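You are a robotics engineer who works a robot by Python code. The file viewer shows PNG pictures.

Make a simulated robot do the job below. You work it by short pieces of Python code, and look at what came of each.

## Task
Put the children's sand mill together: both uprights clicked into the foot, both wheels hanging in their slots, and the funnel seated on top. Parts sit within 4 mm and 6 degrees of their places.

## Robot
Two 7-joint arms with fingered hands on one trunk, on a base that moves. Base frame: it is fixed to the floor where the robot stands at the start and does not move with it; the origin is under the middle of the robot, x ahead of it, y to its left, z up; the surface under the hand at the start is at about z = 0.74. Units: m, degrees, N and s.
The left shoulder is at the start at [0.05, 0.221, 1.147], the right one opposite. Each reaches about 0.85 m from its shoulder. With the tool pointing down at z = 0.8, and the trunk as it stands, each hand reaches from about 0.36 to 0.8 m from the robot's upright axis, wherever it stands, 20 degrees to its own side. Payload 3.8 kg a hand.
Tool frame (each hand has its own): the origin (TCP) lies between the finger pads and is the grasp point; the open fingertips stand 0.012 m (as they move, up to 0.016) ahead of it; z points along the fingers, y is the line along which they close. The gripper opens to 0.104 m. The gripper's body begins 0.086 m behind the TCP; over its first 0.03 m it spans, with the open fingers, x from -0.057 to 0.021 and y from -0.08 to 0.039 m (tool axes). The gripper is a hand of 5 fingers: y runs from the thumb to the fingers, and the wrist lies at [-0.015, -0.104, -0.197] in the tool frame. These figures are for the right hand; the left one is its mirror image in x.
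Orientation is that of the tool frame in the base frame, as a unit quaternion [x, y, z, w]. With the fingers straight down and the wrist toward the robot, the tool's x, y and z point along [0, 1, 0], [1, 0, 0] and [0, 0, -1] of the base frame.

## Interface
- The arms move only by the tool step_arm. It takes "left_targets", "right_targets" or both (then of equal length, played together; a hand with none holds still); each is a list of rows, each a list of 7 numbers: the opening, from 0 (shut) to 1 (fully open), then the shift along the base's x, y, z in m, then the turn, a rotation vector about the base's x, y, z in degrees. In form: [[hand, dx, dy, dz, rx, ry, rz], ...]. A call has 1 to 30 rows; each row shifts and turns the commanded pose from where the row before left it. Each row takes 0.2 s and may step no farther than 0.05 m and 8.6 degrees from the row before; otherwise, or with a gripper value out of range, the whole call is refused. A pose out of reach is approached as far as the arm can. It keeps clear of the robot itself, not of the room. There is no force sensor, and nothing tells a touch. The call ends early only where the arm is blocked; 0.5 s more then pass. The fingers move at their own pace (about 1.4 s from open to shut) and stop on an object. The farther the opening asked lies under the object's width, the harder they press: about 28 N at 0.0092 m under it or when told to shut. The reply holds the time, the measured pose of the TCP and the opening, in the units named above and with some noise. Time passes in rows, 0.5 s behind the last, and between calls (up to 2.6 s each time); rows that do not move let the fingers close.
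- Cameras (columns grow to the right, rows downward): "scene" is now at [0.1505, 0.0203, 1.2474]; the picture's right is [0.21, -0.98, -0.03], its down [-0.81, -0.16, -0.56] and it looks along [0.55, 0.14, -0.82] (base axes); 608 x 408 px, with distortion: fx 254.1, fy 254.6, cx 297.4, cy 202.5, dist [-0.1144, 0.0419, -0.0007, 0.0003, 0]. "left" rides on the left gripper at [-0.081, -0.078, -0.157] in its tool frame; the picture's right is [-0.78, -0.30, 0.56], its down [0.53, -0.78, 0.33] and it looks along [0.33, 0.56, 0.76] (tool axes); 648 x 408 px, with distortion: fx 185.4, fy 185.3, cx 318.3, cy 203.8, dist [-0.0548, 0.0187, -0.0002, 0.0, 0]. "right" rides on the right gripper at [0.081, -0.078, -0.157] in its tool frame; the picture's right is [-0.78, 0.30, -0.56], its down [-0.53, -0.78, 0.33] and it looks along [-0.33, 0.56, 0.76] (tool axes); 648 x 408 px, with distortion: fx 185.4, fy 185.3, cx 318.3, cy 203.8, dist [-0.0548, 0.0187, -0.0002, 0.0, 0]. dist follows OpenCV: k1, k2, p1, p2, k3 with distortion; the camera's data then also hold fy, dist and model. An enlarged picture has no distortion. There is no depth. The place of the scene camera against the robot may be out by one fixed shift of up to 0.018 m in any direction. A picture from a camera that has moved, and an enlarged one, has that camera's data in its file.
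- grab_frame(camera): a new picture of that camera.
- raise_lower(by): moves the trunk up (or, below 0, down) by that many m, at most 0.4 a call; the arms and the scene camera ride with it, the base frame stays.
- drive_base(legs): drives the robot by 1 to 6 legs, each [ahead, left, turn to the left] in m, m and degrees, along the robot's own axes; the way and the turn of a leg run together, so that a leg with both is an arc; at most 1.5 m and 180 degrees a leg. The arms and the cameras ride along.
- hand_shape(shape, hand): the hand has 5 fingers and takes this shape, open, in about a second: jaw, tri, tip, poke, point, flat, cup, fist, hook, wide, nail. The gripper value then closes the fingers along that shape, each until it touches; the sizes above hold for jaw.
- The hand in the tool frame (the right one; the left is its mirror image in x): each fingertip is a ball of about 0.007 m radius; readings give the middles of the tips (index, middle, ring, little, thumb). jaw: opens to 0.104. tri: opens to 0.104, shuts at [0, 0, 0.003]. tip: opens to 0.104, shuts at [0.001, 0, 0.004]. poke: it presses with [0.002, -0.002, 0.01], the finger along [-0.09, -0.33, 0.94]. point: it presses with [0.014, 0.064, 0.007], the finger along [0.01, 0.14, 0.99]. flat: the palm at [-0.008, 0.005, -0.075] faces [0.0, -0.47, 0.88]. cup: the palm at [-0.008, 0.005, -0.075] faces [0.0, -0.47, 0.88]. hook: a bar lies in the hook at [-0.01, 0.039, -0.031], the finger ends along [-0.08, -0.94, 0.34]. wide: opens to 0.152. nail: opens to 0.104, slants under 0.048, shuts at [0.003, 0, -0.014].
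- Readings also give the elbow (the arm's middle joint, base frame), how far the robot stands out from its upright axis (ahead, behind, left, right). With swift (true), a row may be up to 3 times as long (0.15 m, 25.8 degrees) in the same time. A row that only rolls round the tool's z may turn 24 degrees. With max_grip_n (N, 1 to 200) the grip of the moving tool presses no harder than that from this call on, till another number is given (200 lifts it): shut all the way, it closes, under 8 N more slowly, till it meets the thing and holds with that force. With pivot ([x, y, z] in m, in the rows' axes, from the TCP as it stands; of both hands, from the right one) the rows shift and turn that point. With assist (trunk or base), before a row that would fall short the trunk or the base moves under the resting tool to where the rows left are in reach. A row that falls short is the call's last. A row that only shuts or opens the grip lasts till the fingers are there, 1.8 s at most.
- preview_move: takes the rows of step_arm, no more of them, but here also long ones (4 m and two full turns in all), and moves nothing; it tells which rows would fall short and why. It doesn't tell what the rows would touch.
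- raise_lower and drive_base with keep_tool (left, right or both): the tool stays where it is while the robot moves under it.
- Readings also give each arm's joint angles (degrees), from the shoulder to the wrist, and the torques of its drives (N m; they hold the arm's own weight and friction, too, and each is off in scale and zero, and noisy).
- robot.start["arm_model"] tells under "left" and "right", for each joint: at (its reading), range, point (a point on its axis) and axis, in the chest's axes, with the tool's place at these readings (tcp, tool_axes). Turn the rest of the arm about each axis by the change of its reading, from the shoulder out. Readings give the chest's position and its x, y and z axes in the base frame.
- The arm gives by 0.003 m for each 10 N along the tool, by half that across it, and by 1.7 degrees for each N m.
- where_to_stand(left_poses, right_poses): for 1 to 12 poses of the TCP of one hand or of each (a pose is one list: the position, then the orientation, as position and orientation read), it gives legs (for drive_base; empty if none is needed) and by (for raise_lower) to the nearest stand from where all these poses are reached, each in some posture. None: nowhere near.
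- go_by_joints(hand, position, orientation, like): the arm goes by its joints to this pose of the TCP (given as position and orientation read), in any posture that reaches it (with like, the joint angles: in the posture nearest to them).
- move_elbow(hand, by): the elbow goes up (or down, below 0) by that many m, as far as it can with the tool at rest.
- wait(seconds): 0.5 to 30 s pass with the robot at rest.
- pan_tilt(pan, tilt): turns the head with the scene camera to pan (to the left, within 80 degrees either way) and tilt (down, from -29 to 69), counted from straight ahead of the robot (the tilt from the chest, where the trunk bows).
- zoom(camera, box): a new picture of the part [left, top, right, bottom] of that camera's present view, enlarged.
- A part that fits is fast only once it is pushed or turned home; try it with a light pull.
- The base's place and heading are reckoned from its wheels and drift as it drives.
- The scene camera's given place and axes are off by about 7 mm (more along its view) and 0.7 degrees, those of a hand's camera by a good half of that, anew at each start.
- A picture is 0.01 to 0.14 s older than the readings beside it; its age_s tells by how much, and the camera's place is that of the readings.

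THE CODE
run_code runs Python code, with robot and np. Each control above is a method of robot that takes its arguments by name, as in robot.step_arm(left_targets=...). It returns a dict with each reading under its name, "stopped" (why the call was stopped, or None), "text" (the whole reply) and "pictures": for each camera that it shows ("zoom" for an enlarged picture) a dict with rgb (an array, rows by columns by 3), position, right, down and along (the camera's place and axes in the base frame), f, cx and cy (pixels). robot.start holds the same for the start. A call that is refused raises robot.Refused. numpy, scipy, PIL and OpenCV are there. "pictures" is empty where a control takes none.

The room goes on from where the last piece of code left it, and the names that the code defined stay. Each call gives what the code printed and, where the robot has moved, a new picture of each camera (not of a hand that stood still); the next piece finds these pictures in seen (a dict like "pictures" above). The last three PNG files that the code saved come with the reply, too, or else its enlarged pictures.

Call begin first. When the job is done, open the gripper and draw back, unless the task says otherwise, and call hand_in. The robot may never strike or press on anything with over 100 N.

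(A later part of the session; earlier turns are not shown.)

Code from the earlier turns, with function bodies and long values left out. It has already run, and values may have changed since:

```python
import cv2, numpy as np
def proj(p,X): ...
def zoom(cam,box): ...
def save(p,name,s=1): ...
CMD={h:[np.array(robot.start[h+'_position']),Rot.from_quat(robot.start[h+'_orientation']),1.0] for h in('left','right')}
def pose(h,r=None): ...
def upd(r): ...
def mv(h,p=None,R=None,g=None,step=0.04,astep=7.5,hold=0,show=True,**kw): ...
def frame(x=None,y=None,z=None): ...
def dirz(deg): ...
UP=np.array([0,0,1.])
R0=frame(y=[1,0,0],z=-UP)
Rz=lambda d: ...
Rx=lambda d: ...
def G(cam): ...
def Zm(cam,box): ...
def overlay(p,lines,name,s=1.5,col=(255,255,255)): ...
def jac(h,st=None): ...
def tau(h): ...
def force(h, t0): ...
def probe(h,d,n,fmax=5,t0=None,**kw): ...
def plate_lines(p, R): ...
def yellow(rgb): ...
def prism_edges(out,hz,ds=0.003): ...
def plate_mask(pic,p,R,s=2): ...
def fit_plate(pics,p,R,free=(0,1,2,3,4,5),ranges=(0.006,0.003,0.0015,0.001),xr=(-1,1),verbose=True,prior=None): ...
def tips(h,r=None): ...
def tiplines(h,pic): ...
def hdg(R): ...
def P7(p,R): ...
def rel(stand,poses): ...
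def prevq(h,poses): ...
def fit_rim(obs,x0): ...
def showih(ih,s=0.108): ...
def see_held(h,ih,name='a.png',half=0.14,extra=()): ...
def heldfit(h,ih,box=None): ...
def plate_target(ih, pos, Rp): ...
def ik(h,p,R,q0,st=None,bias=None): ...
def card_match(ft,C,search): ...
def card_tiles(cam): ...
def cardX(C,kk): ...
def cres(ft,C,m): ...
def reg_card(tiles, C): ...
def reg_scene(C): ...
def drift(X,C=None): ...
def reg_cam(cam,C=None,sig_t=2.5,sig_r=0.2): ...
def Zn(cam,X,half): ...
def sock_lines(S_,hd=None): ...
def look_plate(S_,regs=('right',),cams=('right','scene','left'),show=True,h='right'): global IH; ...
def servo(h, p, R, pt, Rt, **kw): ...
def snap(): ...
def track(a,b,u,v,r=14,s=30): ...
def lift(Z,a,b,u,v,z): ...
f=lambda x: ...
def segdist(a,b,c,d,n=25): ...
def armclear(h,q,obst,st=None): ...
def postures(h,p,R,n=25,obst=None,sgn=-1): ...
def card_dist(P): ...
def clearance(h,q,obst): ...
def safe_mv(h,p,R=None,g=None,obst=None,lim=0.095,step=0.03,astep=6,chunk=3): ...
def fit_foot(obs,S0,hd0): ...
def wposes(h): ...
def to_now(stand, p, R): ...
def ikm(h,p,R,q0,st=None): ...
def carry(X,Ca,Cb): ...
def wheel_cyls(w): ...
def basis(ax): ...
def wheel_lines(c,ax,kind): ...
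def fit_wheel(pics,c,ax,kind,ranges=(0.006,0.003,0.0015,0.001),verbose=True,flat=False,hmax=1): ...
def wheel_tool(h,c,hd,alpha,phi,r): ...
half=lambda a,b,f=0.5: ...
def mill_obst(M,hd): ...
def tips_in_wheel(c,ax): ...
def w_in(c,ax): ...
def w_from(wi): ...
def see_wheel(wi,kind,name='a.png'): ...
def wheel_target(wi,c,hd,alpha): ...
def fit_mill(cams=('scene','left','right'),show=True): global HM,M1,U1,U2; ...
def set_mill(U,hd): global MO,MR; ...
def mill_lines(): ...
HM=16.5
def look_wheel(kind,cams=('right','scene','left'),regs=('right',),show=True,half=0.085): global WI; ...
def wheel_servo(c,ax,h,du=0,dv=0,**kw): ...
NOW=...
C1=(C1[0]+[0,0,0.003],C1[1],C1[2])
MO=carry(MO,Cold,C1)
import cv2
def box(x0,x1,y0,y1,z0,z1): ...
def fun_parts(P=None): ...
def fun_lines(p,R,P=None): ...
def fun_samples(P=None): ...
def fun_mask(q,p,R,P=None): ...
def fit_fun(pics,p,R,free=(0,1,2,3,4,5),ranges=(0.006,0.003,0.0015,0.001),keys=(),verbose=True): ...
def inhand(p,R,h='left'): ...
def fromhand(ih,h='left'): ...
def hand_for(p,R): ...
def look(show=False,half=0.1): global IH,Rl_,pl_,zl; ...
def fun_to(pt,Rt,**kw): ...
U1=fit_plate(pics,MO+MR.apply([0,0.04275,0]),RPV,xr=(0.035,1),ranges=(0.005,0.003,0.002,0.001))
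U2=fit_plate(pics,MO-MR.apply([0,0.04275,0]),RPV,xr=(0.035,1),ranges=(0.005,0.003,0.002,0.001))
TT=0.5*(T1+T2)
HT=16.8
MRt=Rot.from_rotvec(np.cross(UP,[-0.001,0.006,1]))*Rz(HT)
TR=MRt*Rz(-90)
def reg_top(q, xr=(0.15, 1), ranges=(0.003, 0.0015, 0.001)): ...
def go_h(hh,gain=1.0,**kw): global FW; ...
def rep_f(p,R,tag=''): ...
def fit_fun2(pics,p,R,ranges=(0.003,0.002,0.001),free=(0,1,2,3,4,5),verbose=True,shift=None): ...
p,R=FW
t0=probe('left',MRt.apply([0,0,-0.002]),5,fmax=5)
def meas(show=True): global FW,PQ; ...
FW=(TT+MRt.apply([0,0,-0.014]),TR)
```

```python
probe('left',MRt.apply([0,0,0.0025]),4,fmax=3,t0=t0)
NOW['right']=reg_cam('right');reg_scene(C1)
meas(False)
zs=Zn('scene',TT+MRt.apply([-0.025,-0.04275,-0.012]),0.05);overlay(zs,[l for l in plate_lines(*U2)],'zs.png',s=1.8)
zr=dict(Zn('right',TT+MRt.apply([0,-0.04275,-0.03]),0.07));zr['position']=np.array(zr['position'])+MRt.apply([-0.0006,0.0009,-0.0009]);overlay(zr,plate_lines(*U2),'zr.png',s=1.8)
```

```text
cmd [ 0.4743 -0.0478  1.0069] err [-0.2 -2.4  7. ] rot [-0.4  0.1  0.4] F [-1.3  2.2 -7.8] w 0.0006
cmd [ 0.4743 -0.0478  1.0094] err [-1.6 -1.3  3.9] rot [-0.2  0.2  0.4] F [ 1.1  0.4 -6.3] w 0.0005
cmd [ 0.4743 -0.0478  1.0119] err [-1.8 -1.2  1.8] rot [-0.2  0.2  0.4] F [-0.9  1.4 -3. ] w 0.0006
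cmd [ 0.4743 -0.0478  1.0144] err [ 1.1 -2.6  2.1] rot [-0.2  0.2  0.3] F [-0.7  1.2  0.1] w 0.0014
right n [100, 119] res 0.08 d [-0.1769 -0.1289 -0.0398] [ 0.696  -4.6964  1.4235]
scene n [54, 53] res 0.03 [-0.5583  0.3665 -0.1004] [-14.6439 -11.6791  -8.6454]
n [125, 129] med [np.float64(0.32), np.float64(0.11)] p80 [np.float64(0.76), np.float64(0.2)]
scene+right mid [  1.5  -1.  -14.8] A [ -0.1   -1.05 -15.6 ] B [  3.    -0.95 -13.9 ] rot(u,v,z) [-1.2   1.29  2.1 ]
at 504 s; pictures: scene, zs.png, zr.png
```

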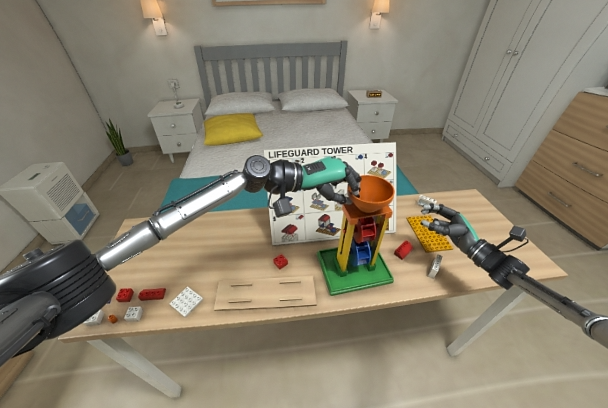

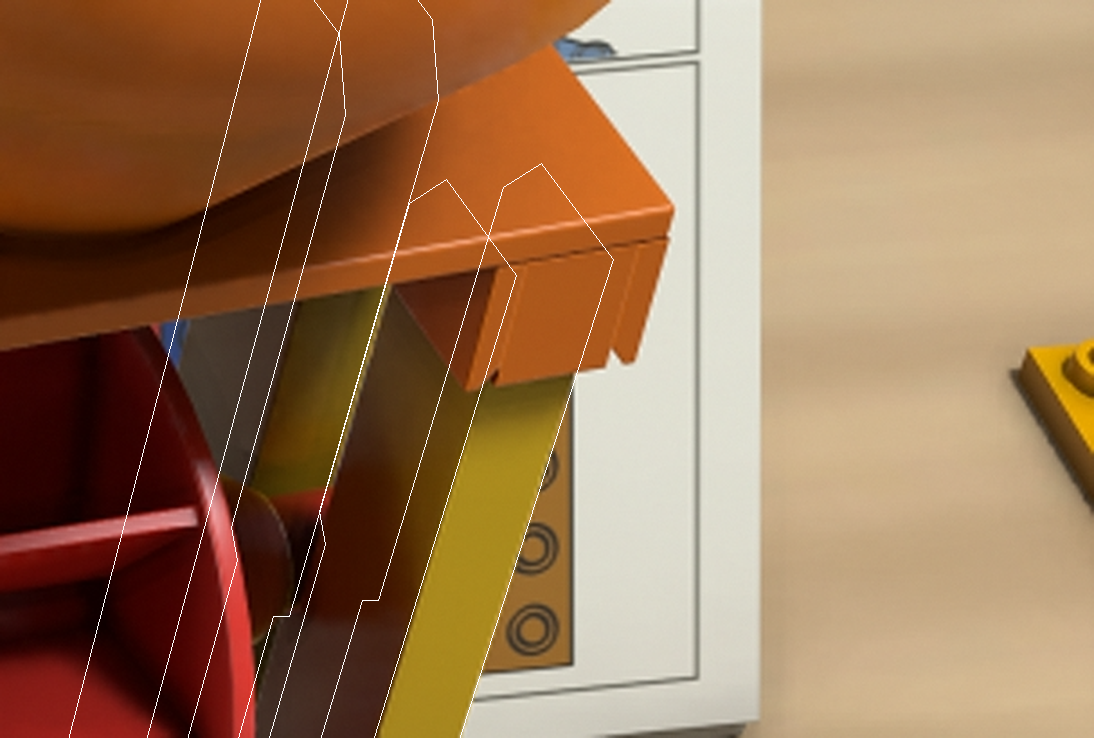

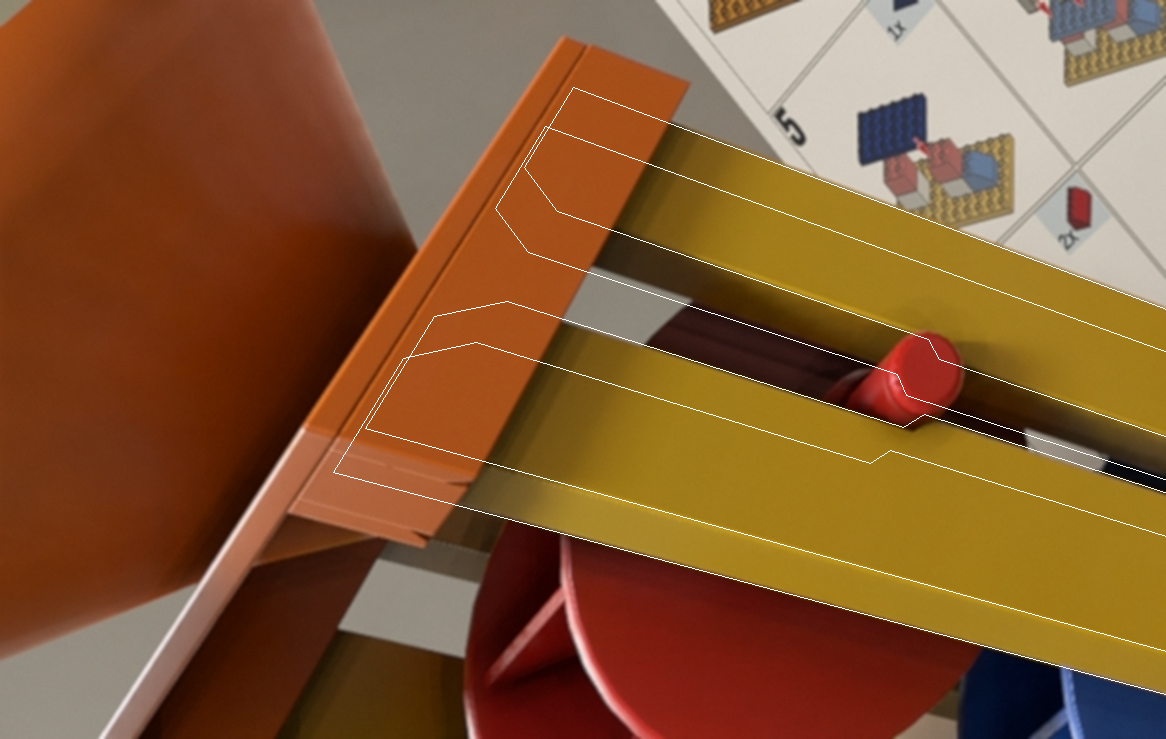

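```python
pl0=G('left');cA=TT+MRt.apply([0,0.048,-0.035]);uv=proj(pl0,cA)[0];boxA=[uv[0]-60,uv[1]-45,uv[0]+60,uv[1]+31]
pr0=G('right');uv=proj(pr0,TT+MRt.apply([0,0,-0.03]))[0];boxB=[uv[0]-75,min(uv[1]-55,408-100),uv[0]+83,min(uv[1]+45,408)]
def snap(): return zoom('left',boxA),zoom('right',boxB)
S=[snap()]
for n in (5,2,2,2):
    probe('left',MRt.apply([0,0,-0.002]),n,fmax=19,t0=t0);S.append(snap())
    if force('left',t0)[2]<-19: break
im=np.vstack([np.hstack([cv2.resize(s[j]['rgb'],(648,408)) for j in(0,1)]) for s in(S[0],S[1],S[-1])]);save(im,'cmp.png')
```

```text
cmd [ 0.4743 -0.0478  1.0124] err [-0.9 -2.   3.6] rot [-0.2  0.2  0.4] F [-0.6  0.9 -1. ] w 0.0013
cmd [ 0.4743 -0.0478  1.0104] err [-1.  -2.2  5.2] rot [-0.2  0.2  0.4] F [-0.4  1.  -3.7] w 0.0014
cmd [ 0.4743 -0.0478  1.0084] err [-0.8 -2.   5.8] rot [-0.3  0.   0.5] F [-1.   1.3 -5.6] w 0.0016
cmd [ 0.4743 -0.0478  1.0064] err [-0.8 -2.1  7.6] rot [-0.3  0.   0.5] F [-0.2  0.4 -7.7] w 0.0016
cmd [ 0.4743 -0.0478  1.0044] err [-0.6 -1.7 10.1] rot [-0.3 -0.1  0.5] F [  0.2   0.4 -10.1] w 0.0019
cmd [ 0.4743 -0.0478  1.0024] err [-0.7 -1.6 11.7] rot [-0.5 -0.1  0.5] F [ -0.1   0.4 -11.4] w 0.0017
cmd [ 0.4743 -0.0479  1.0004] err [ 0.8 -1.8 12.9] rot [-0.5 -0.1  0.4] F [  0.9   0.6 -12.7] w 0.0017
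cmd [ 0.4743 -0.0479  0.9984] err [ 0.9 -1.6 14.8] rot [-0.6 -0.2  0.6] F [  0.5   0.  -15.9] w 0.0009
cmd [ 0.4743 -0.0479  0.9964] err [ 0.1 -1.3 15.1] rot [-0.6 -0.2  0.6] F [  1.3  -0.4 -15.7] w 0.0028
cmd [ 0.4743 -0.0479  0.9944] err [-0.9 -0.5 14.9] rot [-0.9 -0.4  0.6] F [  0.4   0.  -17.7] w 0.002
cmd [ 0.4743 -0.0479  0.9924] err [-1.1 -0.7 16. ] rot [-0.7 -0.6  0.3] F [  0.3   0.1 -18.6] w 0.002
at 510 s; pictures: scene, left, cmp.png
```

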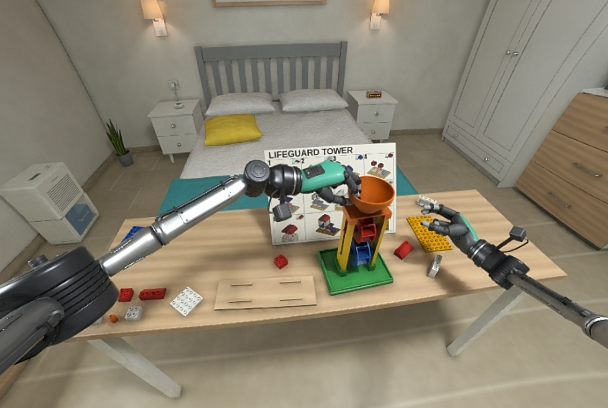

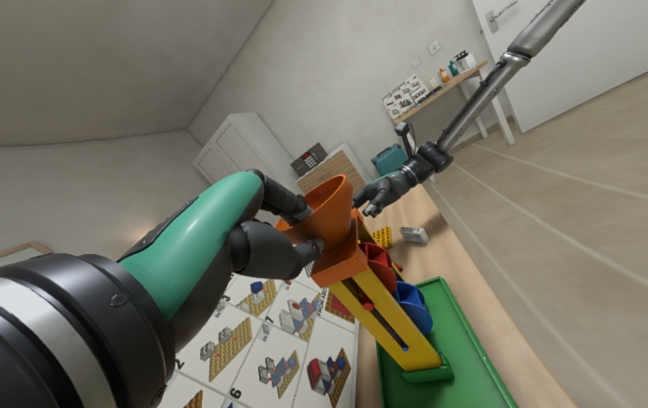

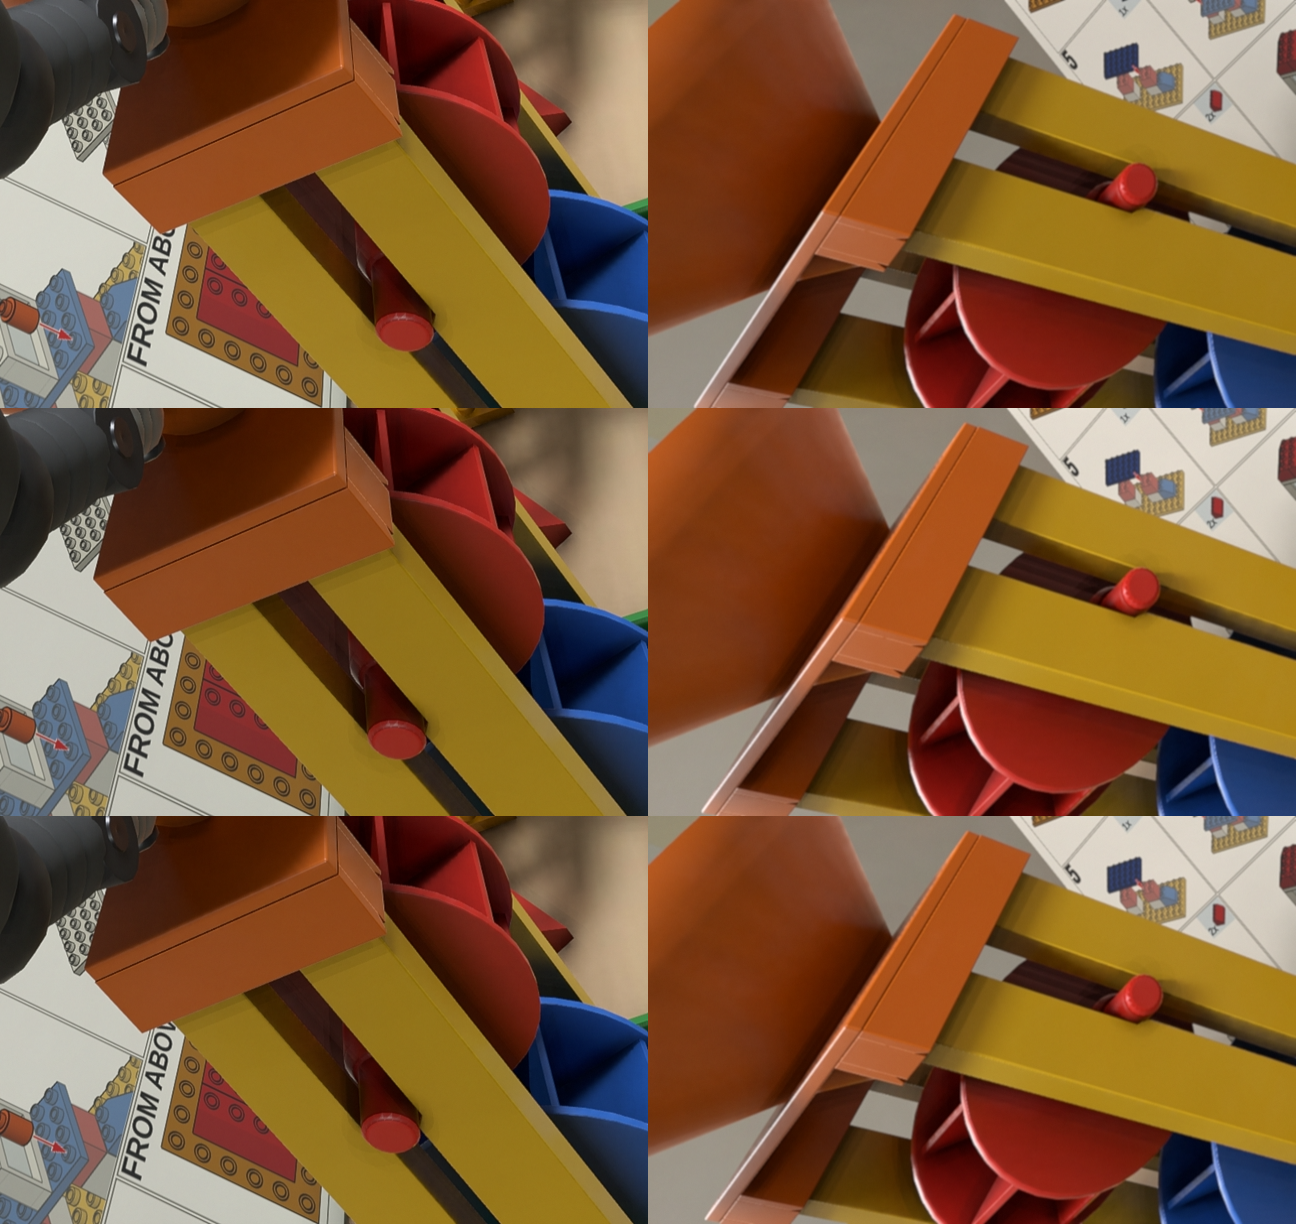

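```python
for i in range(8):
    mv('left',CMD['left'][0]+[0,0,0.0025],show=False);F=force('left',t0);print(CMD['left'][0],pose('left')[0],F)
    if F[2]>-4: break
mv('left',g=0.2,hold=3)
zt=CMD['left'][1].apply([0,0,1])
t1=probe('left',-0.006*zt,2,fmax=4)
mv('left',g=0.3,hold=1)
probe('left',-0.012*zt,5,fmax=4,t0=t1)
NOW['right']=reg_cam('right');reg_scene(C1)
FW=(TT+MRt.apply([0,0,-0.016]),TR);meas(True)
```

```text
[ 0.4743 -0.0479  0.9949] [ 0.4734 -0.0489  1.0084] [  0.7362  -1.0532 -15.1041]
[ 0.4743 -0.0479  0.9974] [ 0.4729 -0.0487  1.0086] [ -1.4167   0.9871 -12.1015]
[ 0.4743 -0.0479  0.9999] [ 0.4731 -0.0486  1.0089] [-0.8737  1.4583 -9.2691]
[ 0.4743 -0.0479  1.0024] [ 0.4736 -0.0491  1.0097] [-0.6744 -0.0001 -7.5967]
[ 0.4743 -0.0479  1.0049] [ 0.4737 -0.0496  1.0101] [-0.7776  0.3606 -4.8946]
[ 0.4743 -0.0479  1.0074] [ 0.4733 -0.0502  1.011 ] [-2.6584  2.2008 -1.7256]
left p [ 0.4738 -0.0505  1.0083] err mm [-0.5 -2.6  0.9] rot err [ 0.02 -0.34  0.28] w 0.0211 q [60.1, 28.5, -61.9, 78.7, 116.5, -33.5, -59.0] t 514.6
cmd [ 0.4731 -0.0444  1.0121] err [-0.1 -2.9  1.6] rot [ 0.  -0.3  0.3] F [0. 0. 0.] w 0.0211
cmd [ 0.4719 -0.0408  1.0168] err [-0.8 -2.4  2.1] rot [ 0.  -0.3  0.3] F [-0.8  1.1  0.3] w 0.0211
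left p [ 0.4714 -0.0432  1.0186] err mm [-0.5 -2.4  1.8] rot err [ 0.02 -0.34  0.28] w 0.0312 q [60.5, 30.1, -61.7, 80.5, 116.2, -33.9, -57.5] t 516.8
cmd [ 0.4695 -0.0337  1.0262] err [-0.1 -1.5  2.6] rot [ 0.  -0.3  0.3] F [-0.8  1.4 -0.2] w 0.0313
cmd [ 0.4671 -0.0266  1.0356] err [-0.3 -3.2  0.3] rot [ 0.  -0.3  0.3] F [ 0.3  0.8 -0.3] w 0.0313
cmd [ 0.4647 -0.0195  1.045 ] err [-1.4 -1.4  2.3] rot [ 0.1 -0.3  0.3] F [-0.3  1.1  0.3] w 0.0313
cmd [ 0.4623 -0.0124  1.0543] err [ 0.4 -2.7  3.2] rot [ 0.  -0.3  0.3] F [ 0.1  0.8 -0.1] w 0.0313
cmd [ 0.4599 -0.0054  1.0637] err [-0.1 -2.1  1.9] rot [ 0.  -0.3  0.3] F [ 0.5  1.2 -0.2] w 0.0313
right n [102, 119] res 0.09 d [-0.2214 -0.0979 -0.0224] [ 0.644  -5.2702 -0.8743]
scene n [60, 57] res 0.04 [-0.5505  0.2797 -0.0997] [-13.5798 -11.5605  -8.6999]
n [152, 67] med [np.float64(0.19), np.float64(0.28)] p80 [np.float64(0.37), np.float64(0.5)]
scene+right mid [  1.4  -0.8 -16.4] A [  1.4   -0.85 -16.3 ] B [  1.4   -0.85 -16.4 ] rot(u,v,z) [ 0.05  0.01 -0.03]
at 520 s; pictures: scene, left, 0.png, 1.png
```

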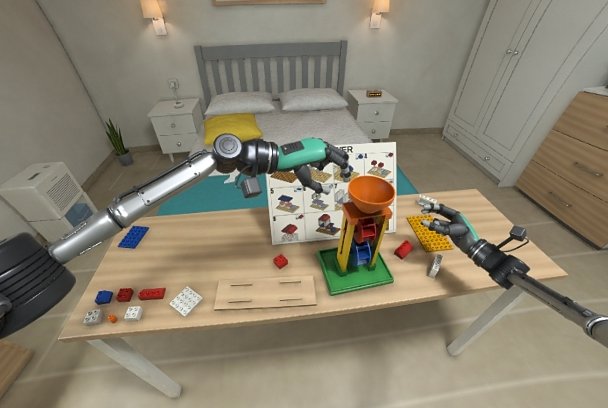

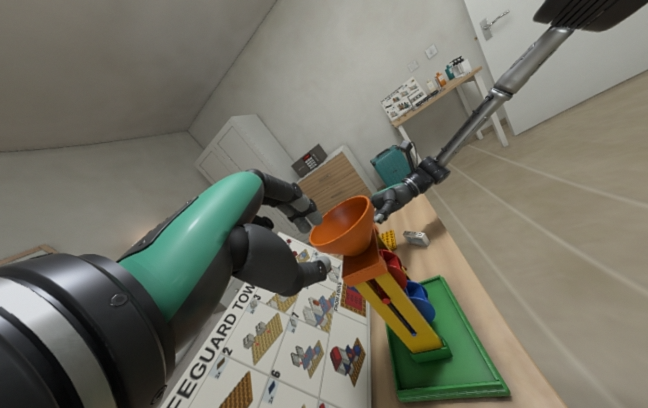

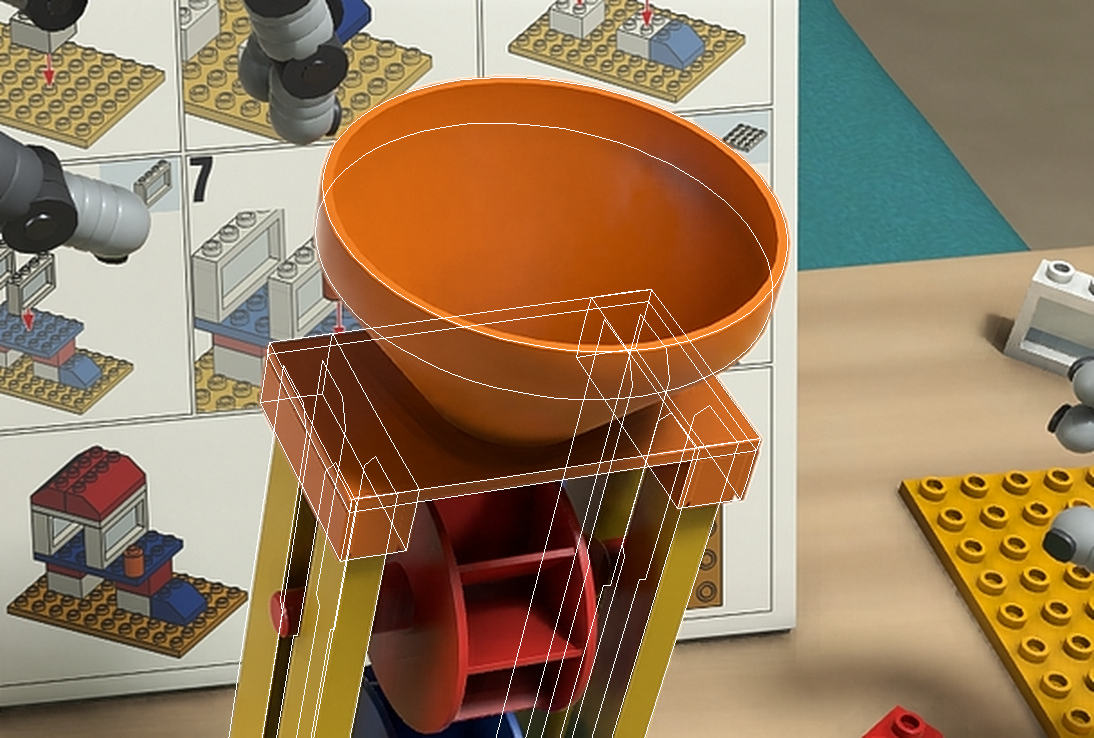

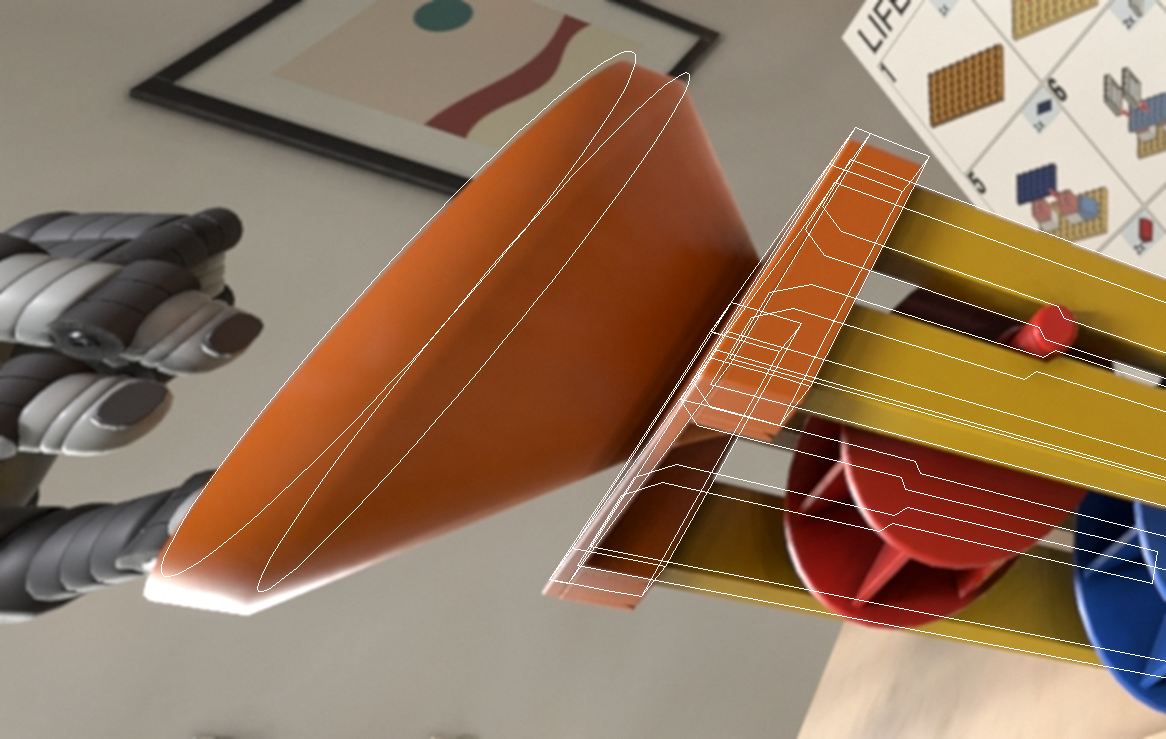

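```python
mv('left',CMD['left'][0]+0.05*dirz(HT+90)+[0,0,0.01],step=0.02)
safe_mv('left',MO+MRt.apply([0,0.24,0.25]),Rz(HT)*Rx(-70)*R0 if False else CMD['left'][1])
upd(robot.wait(seconds=2))
NOW['left']=reg_cam('left');NOW['right']=reg_cam('right');reg_scene(C1)
pics=[Zn(c,MO+[0,0,0.14],0.26) for c in('scene','left','right')]
for i,q in enumerate(pics): save(q,f'{i}.png',1.8)
```

```text
left p [0.4435 0.0413 1.0768] err mm [-1.9 -1.2  3.1] rot err [ 0.02 -0.3   0.38] w 0.0313 q [61.7, 46.1, -57.8, 93.5, 122.1, -38.4, -54.2] t 521.3
[0.429 0.099 1.032] [ 51.  52. -51.  94. 129. -42. -66.] [0.08 0.45 1.11] (np.float64(0.392), np.float64(0.347), np.float64(1.109))
[0.419 0.137 1.005] [ 45.  56. -48.  93. 135. -45. -74.] [0.06 0.46 1.11] (np.float64(0.42), np.float64(0.355), np.float64(1.094))
left n [66, 40] res 0.1 d [ 0.0884 -0.1504  0.0169] [-2.4961  0.2453  2.1753]
right n [102, 120] res 0.08 d [-0.2274 -0.0952 -0.0094] [ 0.8844 -5.3373 -0.8282]
scene n [101, 94] res 0.03 [-0.5562  0.3307 -0.0975] [-14.1293 -11.535   -8.3755]
at 525 s; pictures: scene, left, 0.png, 1.png, 2.png
```

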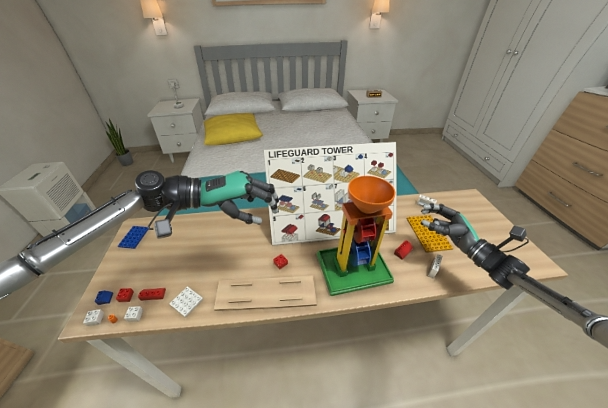

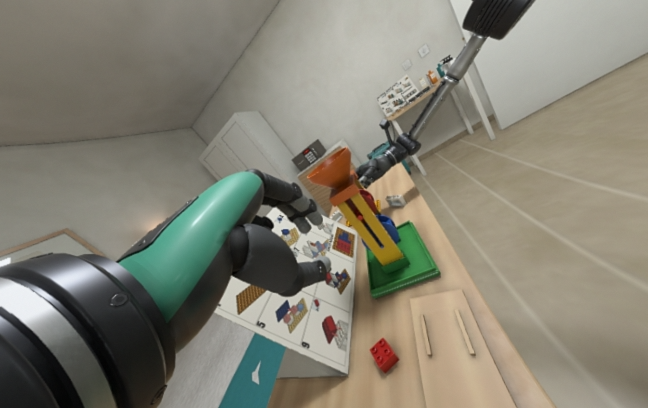

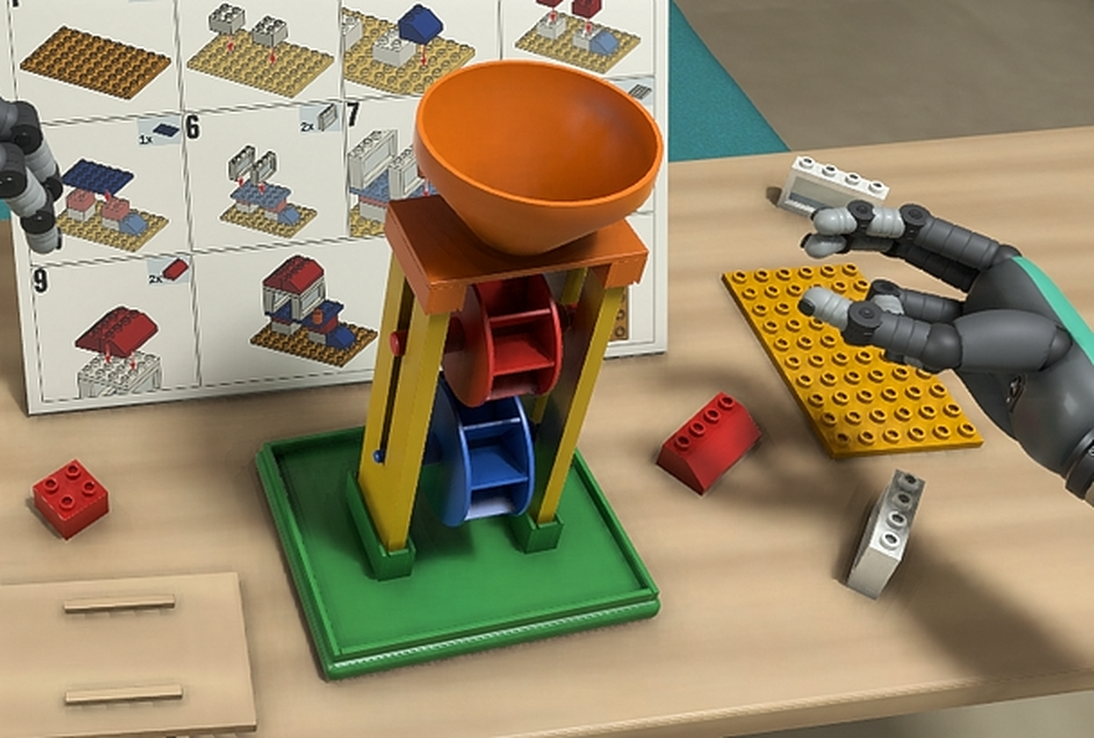

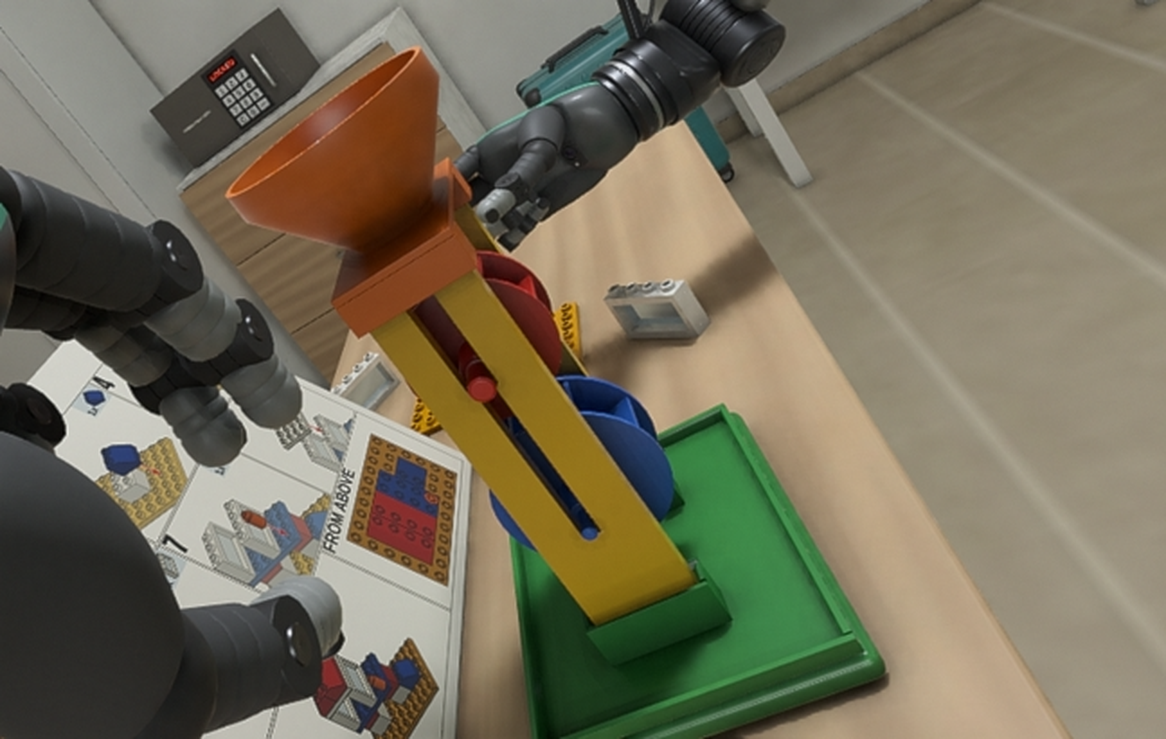

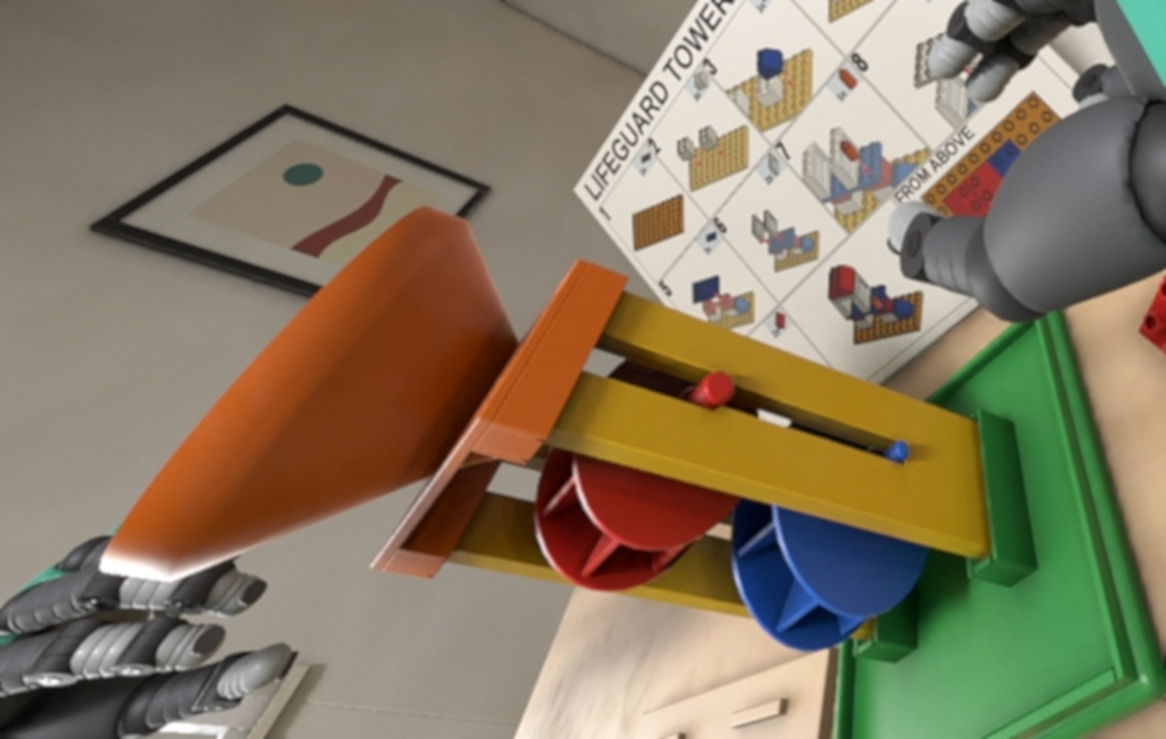

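```python
pics=[Zn(c,MO+[0,0,0.155],0.235) for c in('scene','left','right')]
V1=fit_plate(pics,*U1,xr=(0.035,0.2),ranges=(0.003,0.002,0.001));V2=fit_plate(pics,*U2,xr=(0.035,0.2),ranges=(0.003,0.002,0.001))
B0=0.5*(V1[0]+V2[0]);tA,tB=[p+R.apply([0.22,0,0]) for p,R in(V1,V2)];Tn=0.5*(tA+tB);zz=(Tn-B0)/np.linalg.norm(Tn-B0);Mf=frame(y=(tA-tB)+(V1[0]-V2[0]),z=zz)
print('bottoms',V1[0],V2[0],'tops',tA,tB,np.linalg.norm(tA-tB))
L=[]
for kind,h in(('blue',0.071),('red',0.157)):
    c,ax=fit_wheel(pics,B0+h*zz,Mf.apply([0,1,0]),kind,ranges=(0.004,0.002,0.001));print(kind,'u,v,h mm',np.round(Mf.inv().apply(c-B0)*1000,1),'axis off deg',np.degrees(np.arccos(abs(ax@Mf.apply([0,1,0])))).round(1));L+=wheel_lines(c,ax,kind)
pics[2]['pink']=1
p,R=fit_fun2(pics,Tn-0.016*zz,Mf*Rz(-90),ranges=(0.004,0.003,0.002))
print('funnel u,v,depth mm',np.round(Mf.inv().apply(p-Tn)*1000,1),'rot',np.round((R*(Mf*Rz(-90)).inv()).as_rotvec(degrees=True),1))
for i,q in enumerate(pics): overlay(q,L+fun_lines(p,R)+plate_lines(*V1)+plate_lines(*V2),f'{i}.png',s=1.8)
```

```text
fit n [106, 178, 29] med mm 0.22 p [ 0.4762 -0.0531  0.7539] x [-0.0033  0.0075  1.    ] y [-0.9578 -0.2876 -0.001 ]
fit n [46, 8, 154] med mm 0.21 p [ 0.5013 -0.134   0.7565] x [-0.0031  0.0084  1.    ] y [-0.9472 -0.3206 -0.0002]
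bottoms [ 0.4762 -0.0531  0.7539] [ 0.5013 -0.134   0.7565] tops [ 0.4754 -0.0514  0.9739] [ 0.5006 -0.1321  0.9765] 0.08456587487273742
blue n [53, 64, 51] med 0.34 c [ 0.4882 -0.0941  0.8271] axis hd 16.25 tilt 0.3
blue u,v,h mm [-0.6 -1.  71.9] axis off deg 1.3
red n [69, 51, 58] med 0.52 c [ 0.4888 -0.0927  0.9131] axis hd 16.57 tilt 0.1
red u,v,h mm [  0.5  -0.5 157.9] axis off deg 0.9
n [160, 128, 125] med [np.float64(0.22), np.float64(0.35), np.float64(0.28)] p80 [np.float64(0.54), np.float64(0.7), np.float64(0.57)]
funnel u,v,depth mm [ -0.2   0.  -14.7] rot [ 0.4  0.4 -0.6]
at 525 s; pictures: 0.png, 1.png, 2.png
```

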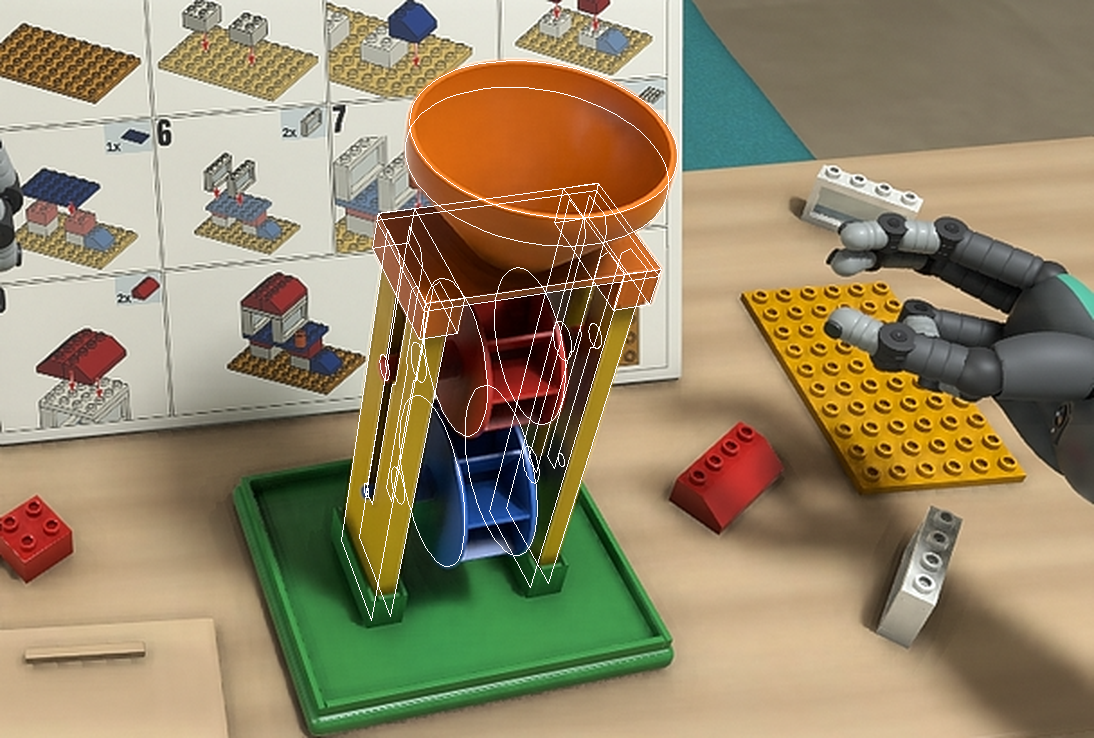

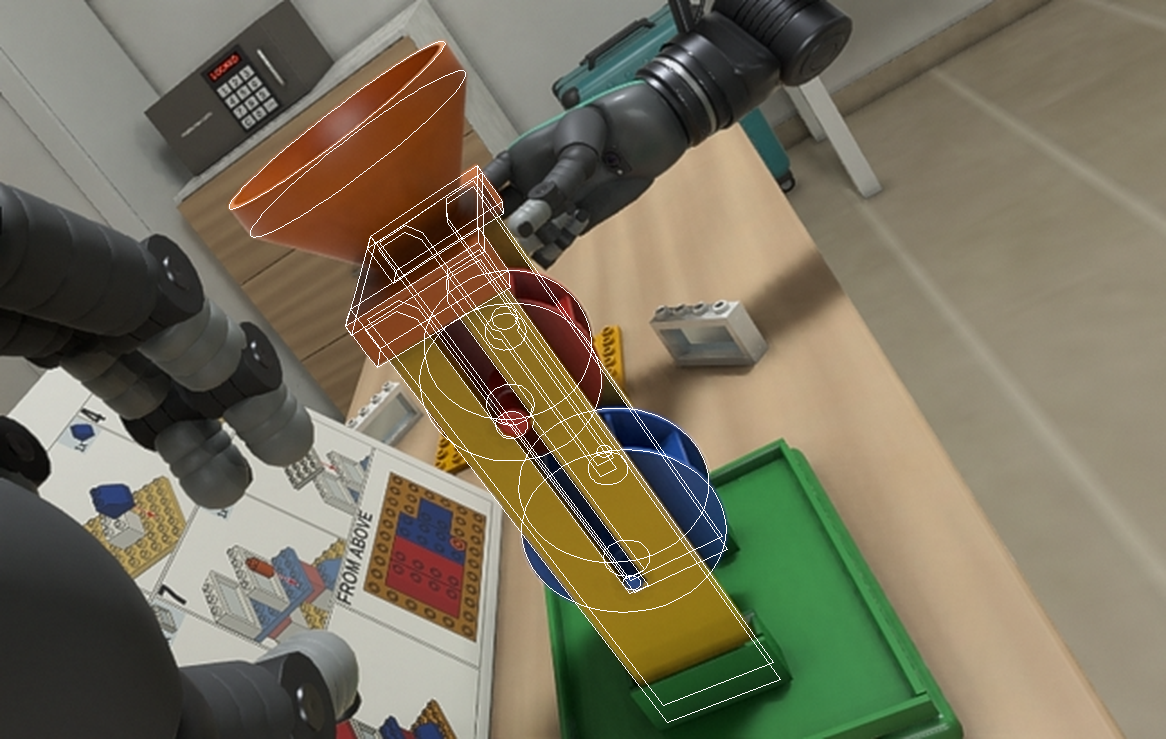

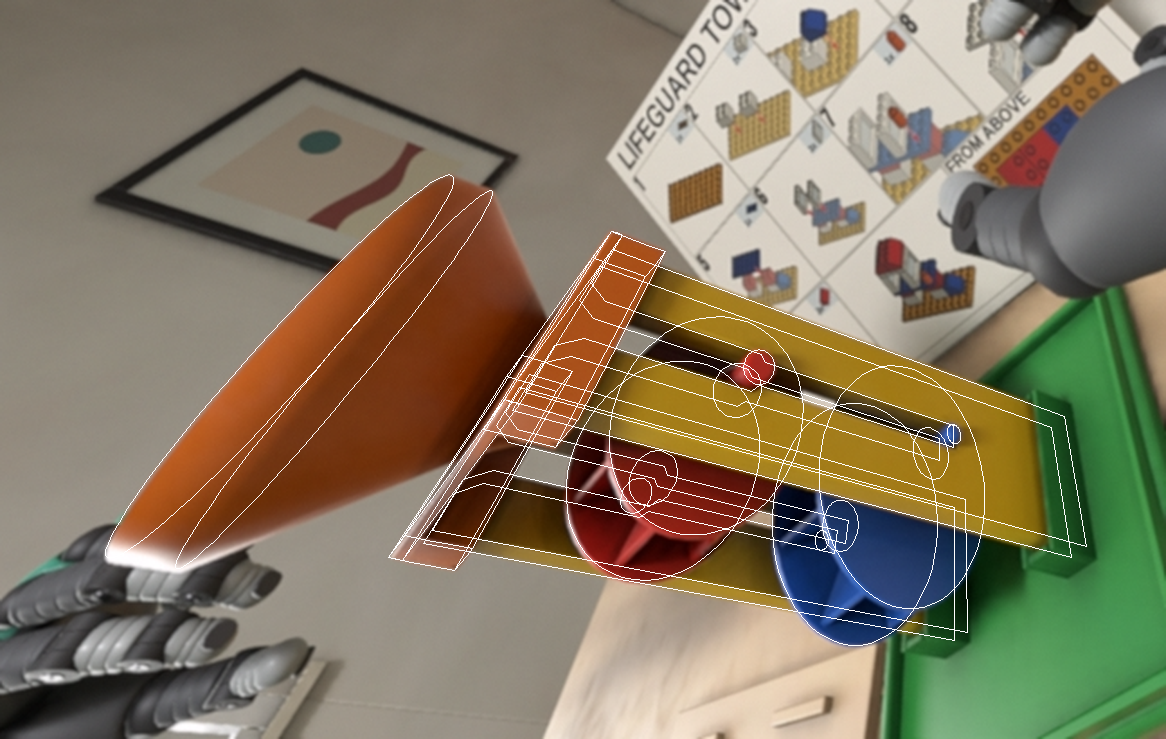

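```python
safe_mv('right',np.array([0.44,-0.37,0.98]),frame(x=UP,y=dirz(HM+25-90)))
safe_mv('left',np.array([0.38,0.25,1.05]),Rz(25)*CMD['left'][1])
mv('right',g=1.0,hold=4,max_grip_n=200);mv('left',g=1.0,hold=4,max_grip_n=200)
r=upd(robot.wait(seconds=3))
print(r['left_position'],r['right_position'],r['left_gripper_width'],r['right_gripper_width'])
save(Zn('scene',MO+[0,0,0.135],0.25),'final.png',1.8)
save(Zm('scene',[50,130,570,350]),'table.png',1.8)
```

```text
[ 0.493 -0.321  0.944] [ 23.  59. -44.  77.  42.  26. 109.] [ 0.01 -0.46  1.08] (np.float64(0.339), np.float64(0.435), np.float64(0.928))
[ 0.44 -0.37  0.98] [-13.  51.  -0.  99.  67.  12.  73.] [-0.09 -0.44  1.05] (np.float64(0.378), np.float64(0.507), np.float64(0.964))
[0.396 0.205 1.032] [ 32.  75. -39. 109. 143. -29. -72.] [-0.01  0.51  1.16] (np.float64(0.492), np.float64(0.447), np.float64(1.125))
[0.38 0.25 1.05] [ -6.  61.  10. 117. 109. -37. -45.] [-0.07  0.49  1.09] (np.float64(0.535), np.float64(0.501), np.float64(1.09))
right p [ 0.4397 -0.3692  0.9793] err mm [-0.3  0.8 -0.7] rot err [ 0.15  0.06 -0.07] w 0.1013 q [-13.0, 51.4, -0.3, 99.0, 67.0, 11.6, 73.1] t 532.3
left p [0.3754 0.2502 1.0535] err mm [-4.6  0.2  3.5] rot err [0.06 0.03 0.01] w 0.1036 q [-6.2, 61.0, 9.9, 117.1, 109.4, -36.7, -45.5] t 534.5
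[0.3754, 0.2502, 1.0535] [0.4397, -0.3692, 0.9793] 0.1036 0.1013
at 538 s; pictures: scene, right, left, final.png, table.png
```

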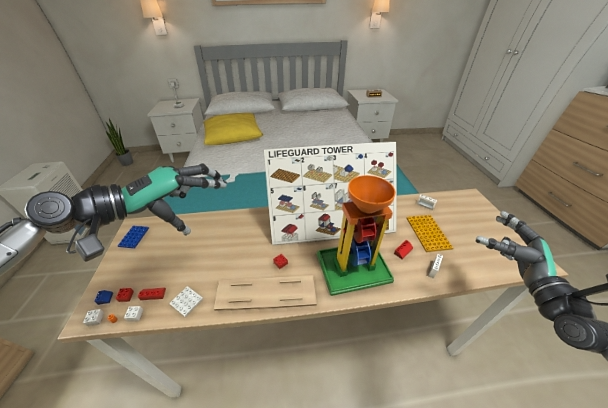

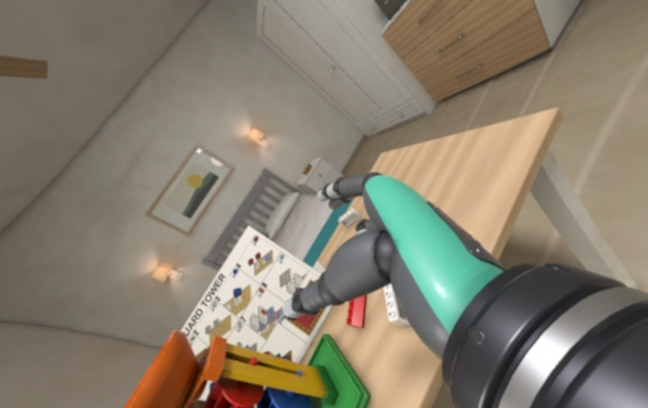

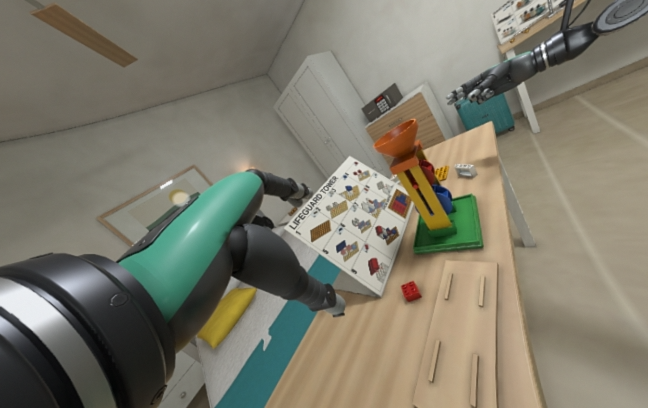

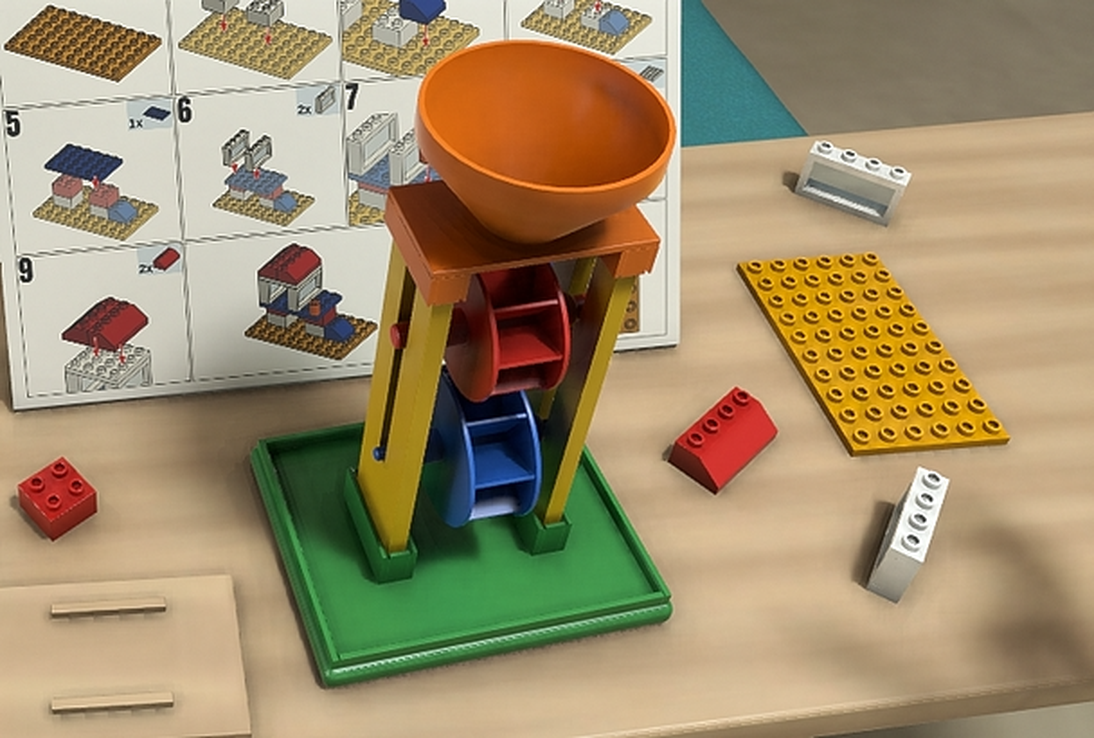

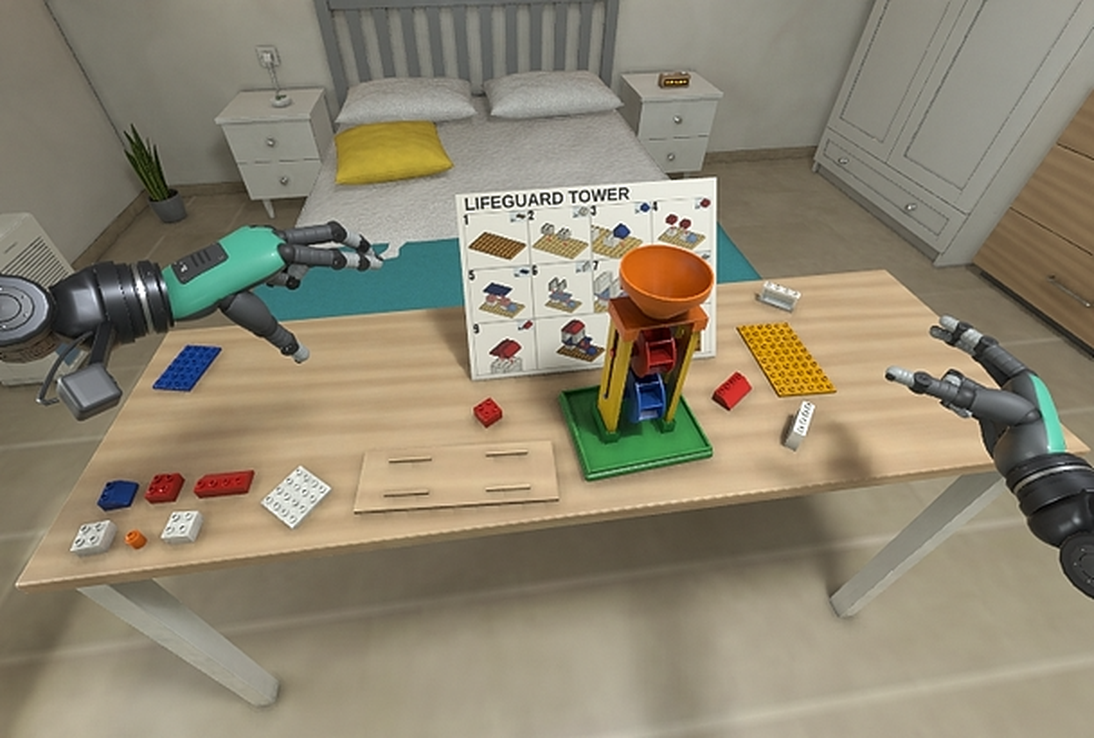

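Request:
hand_in()

```text
Handed in.
```

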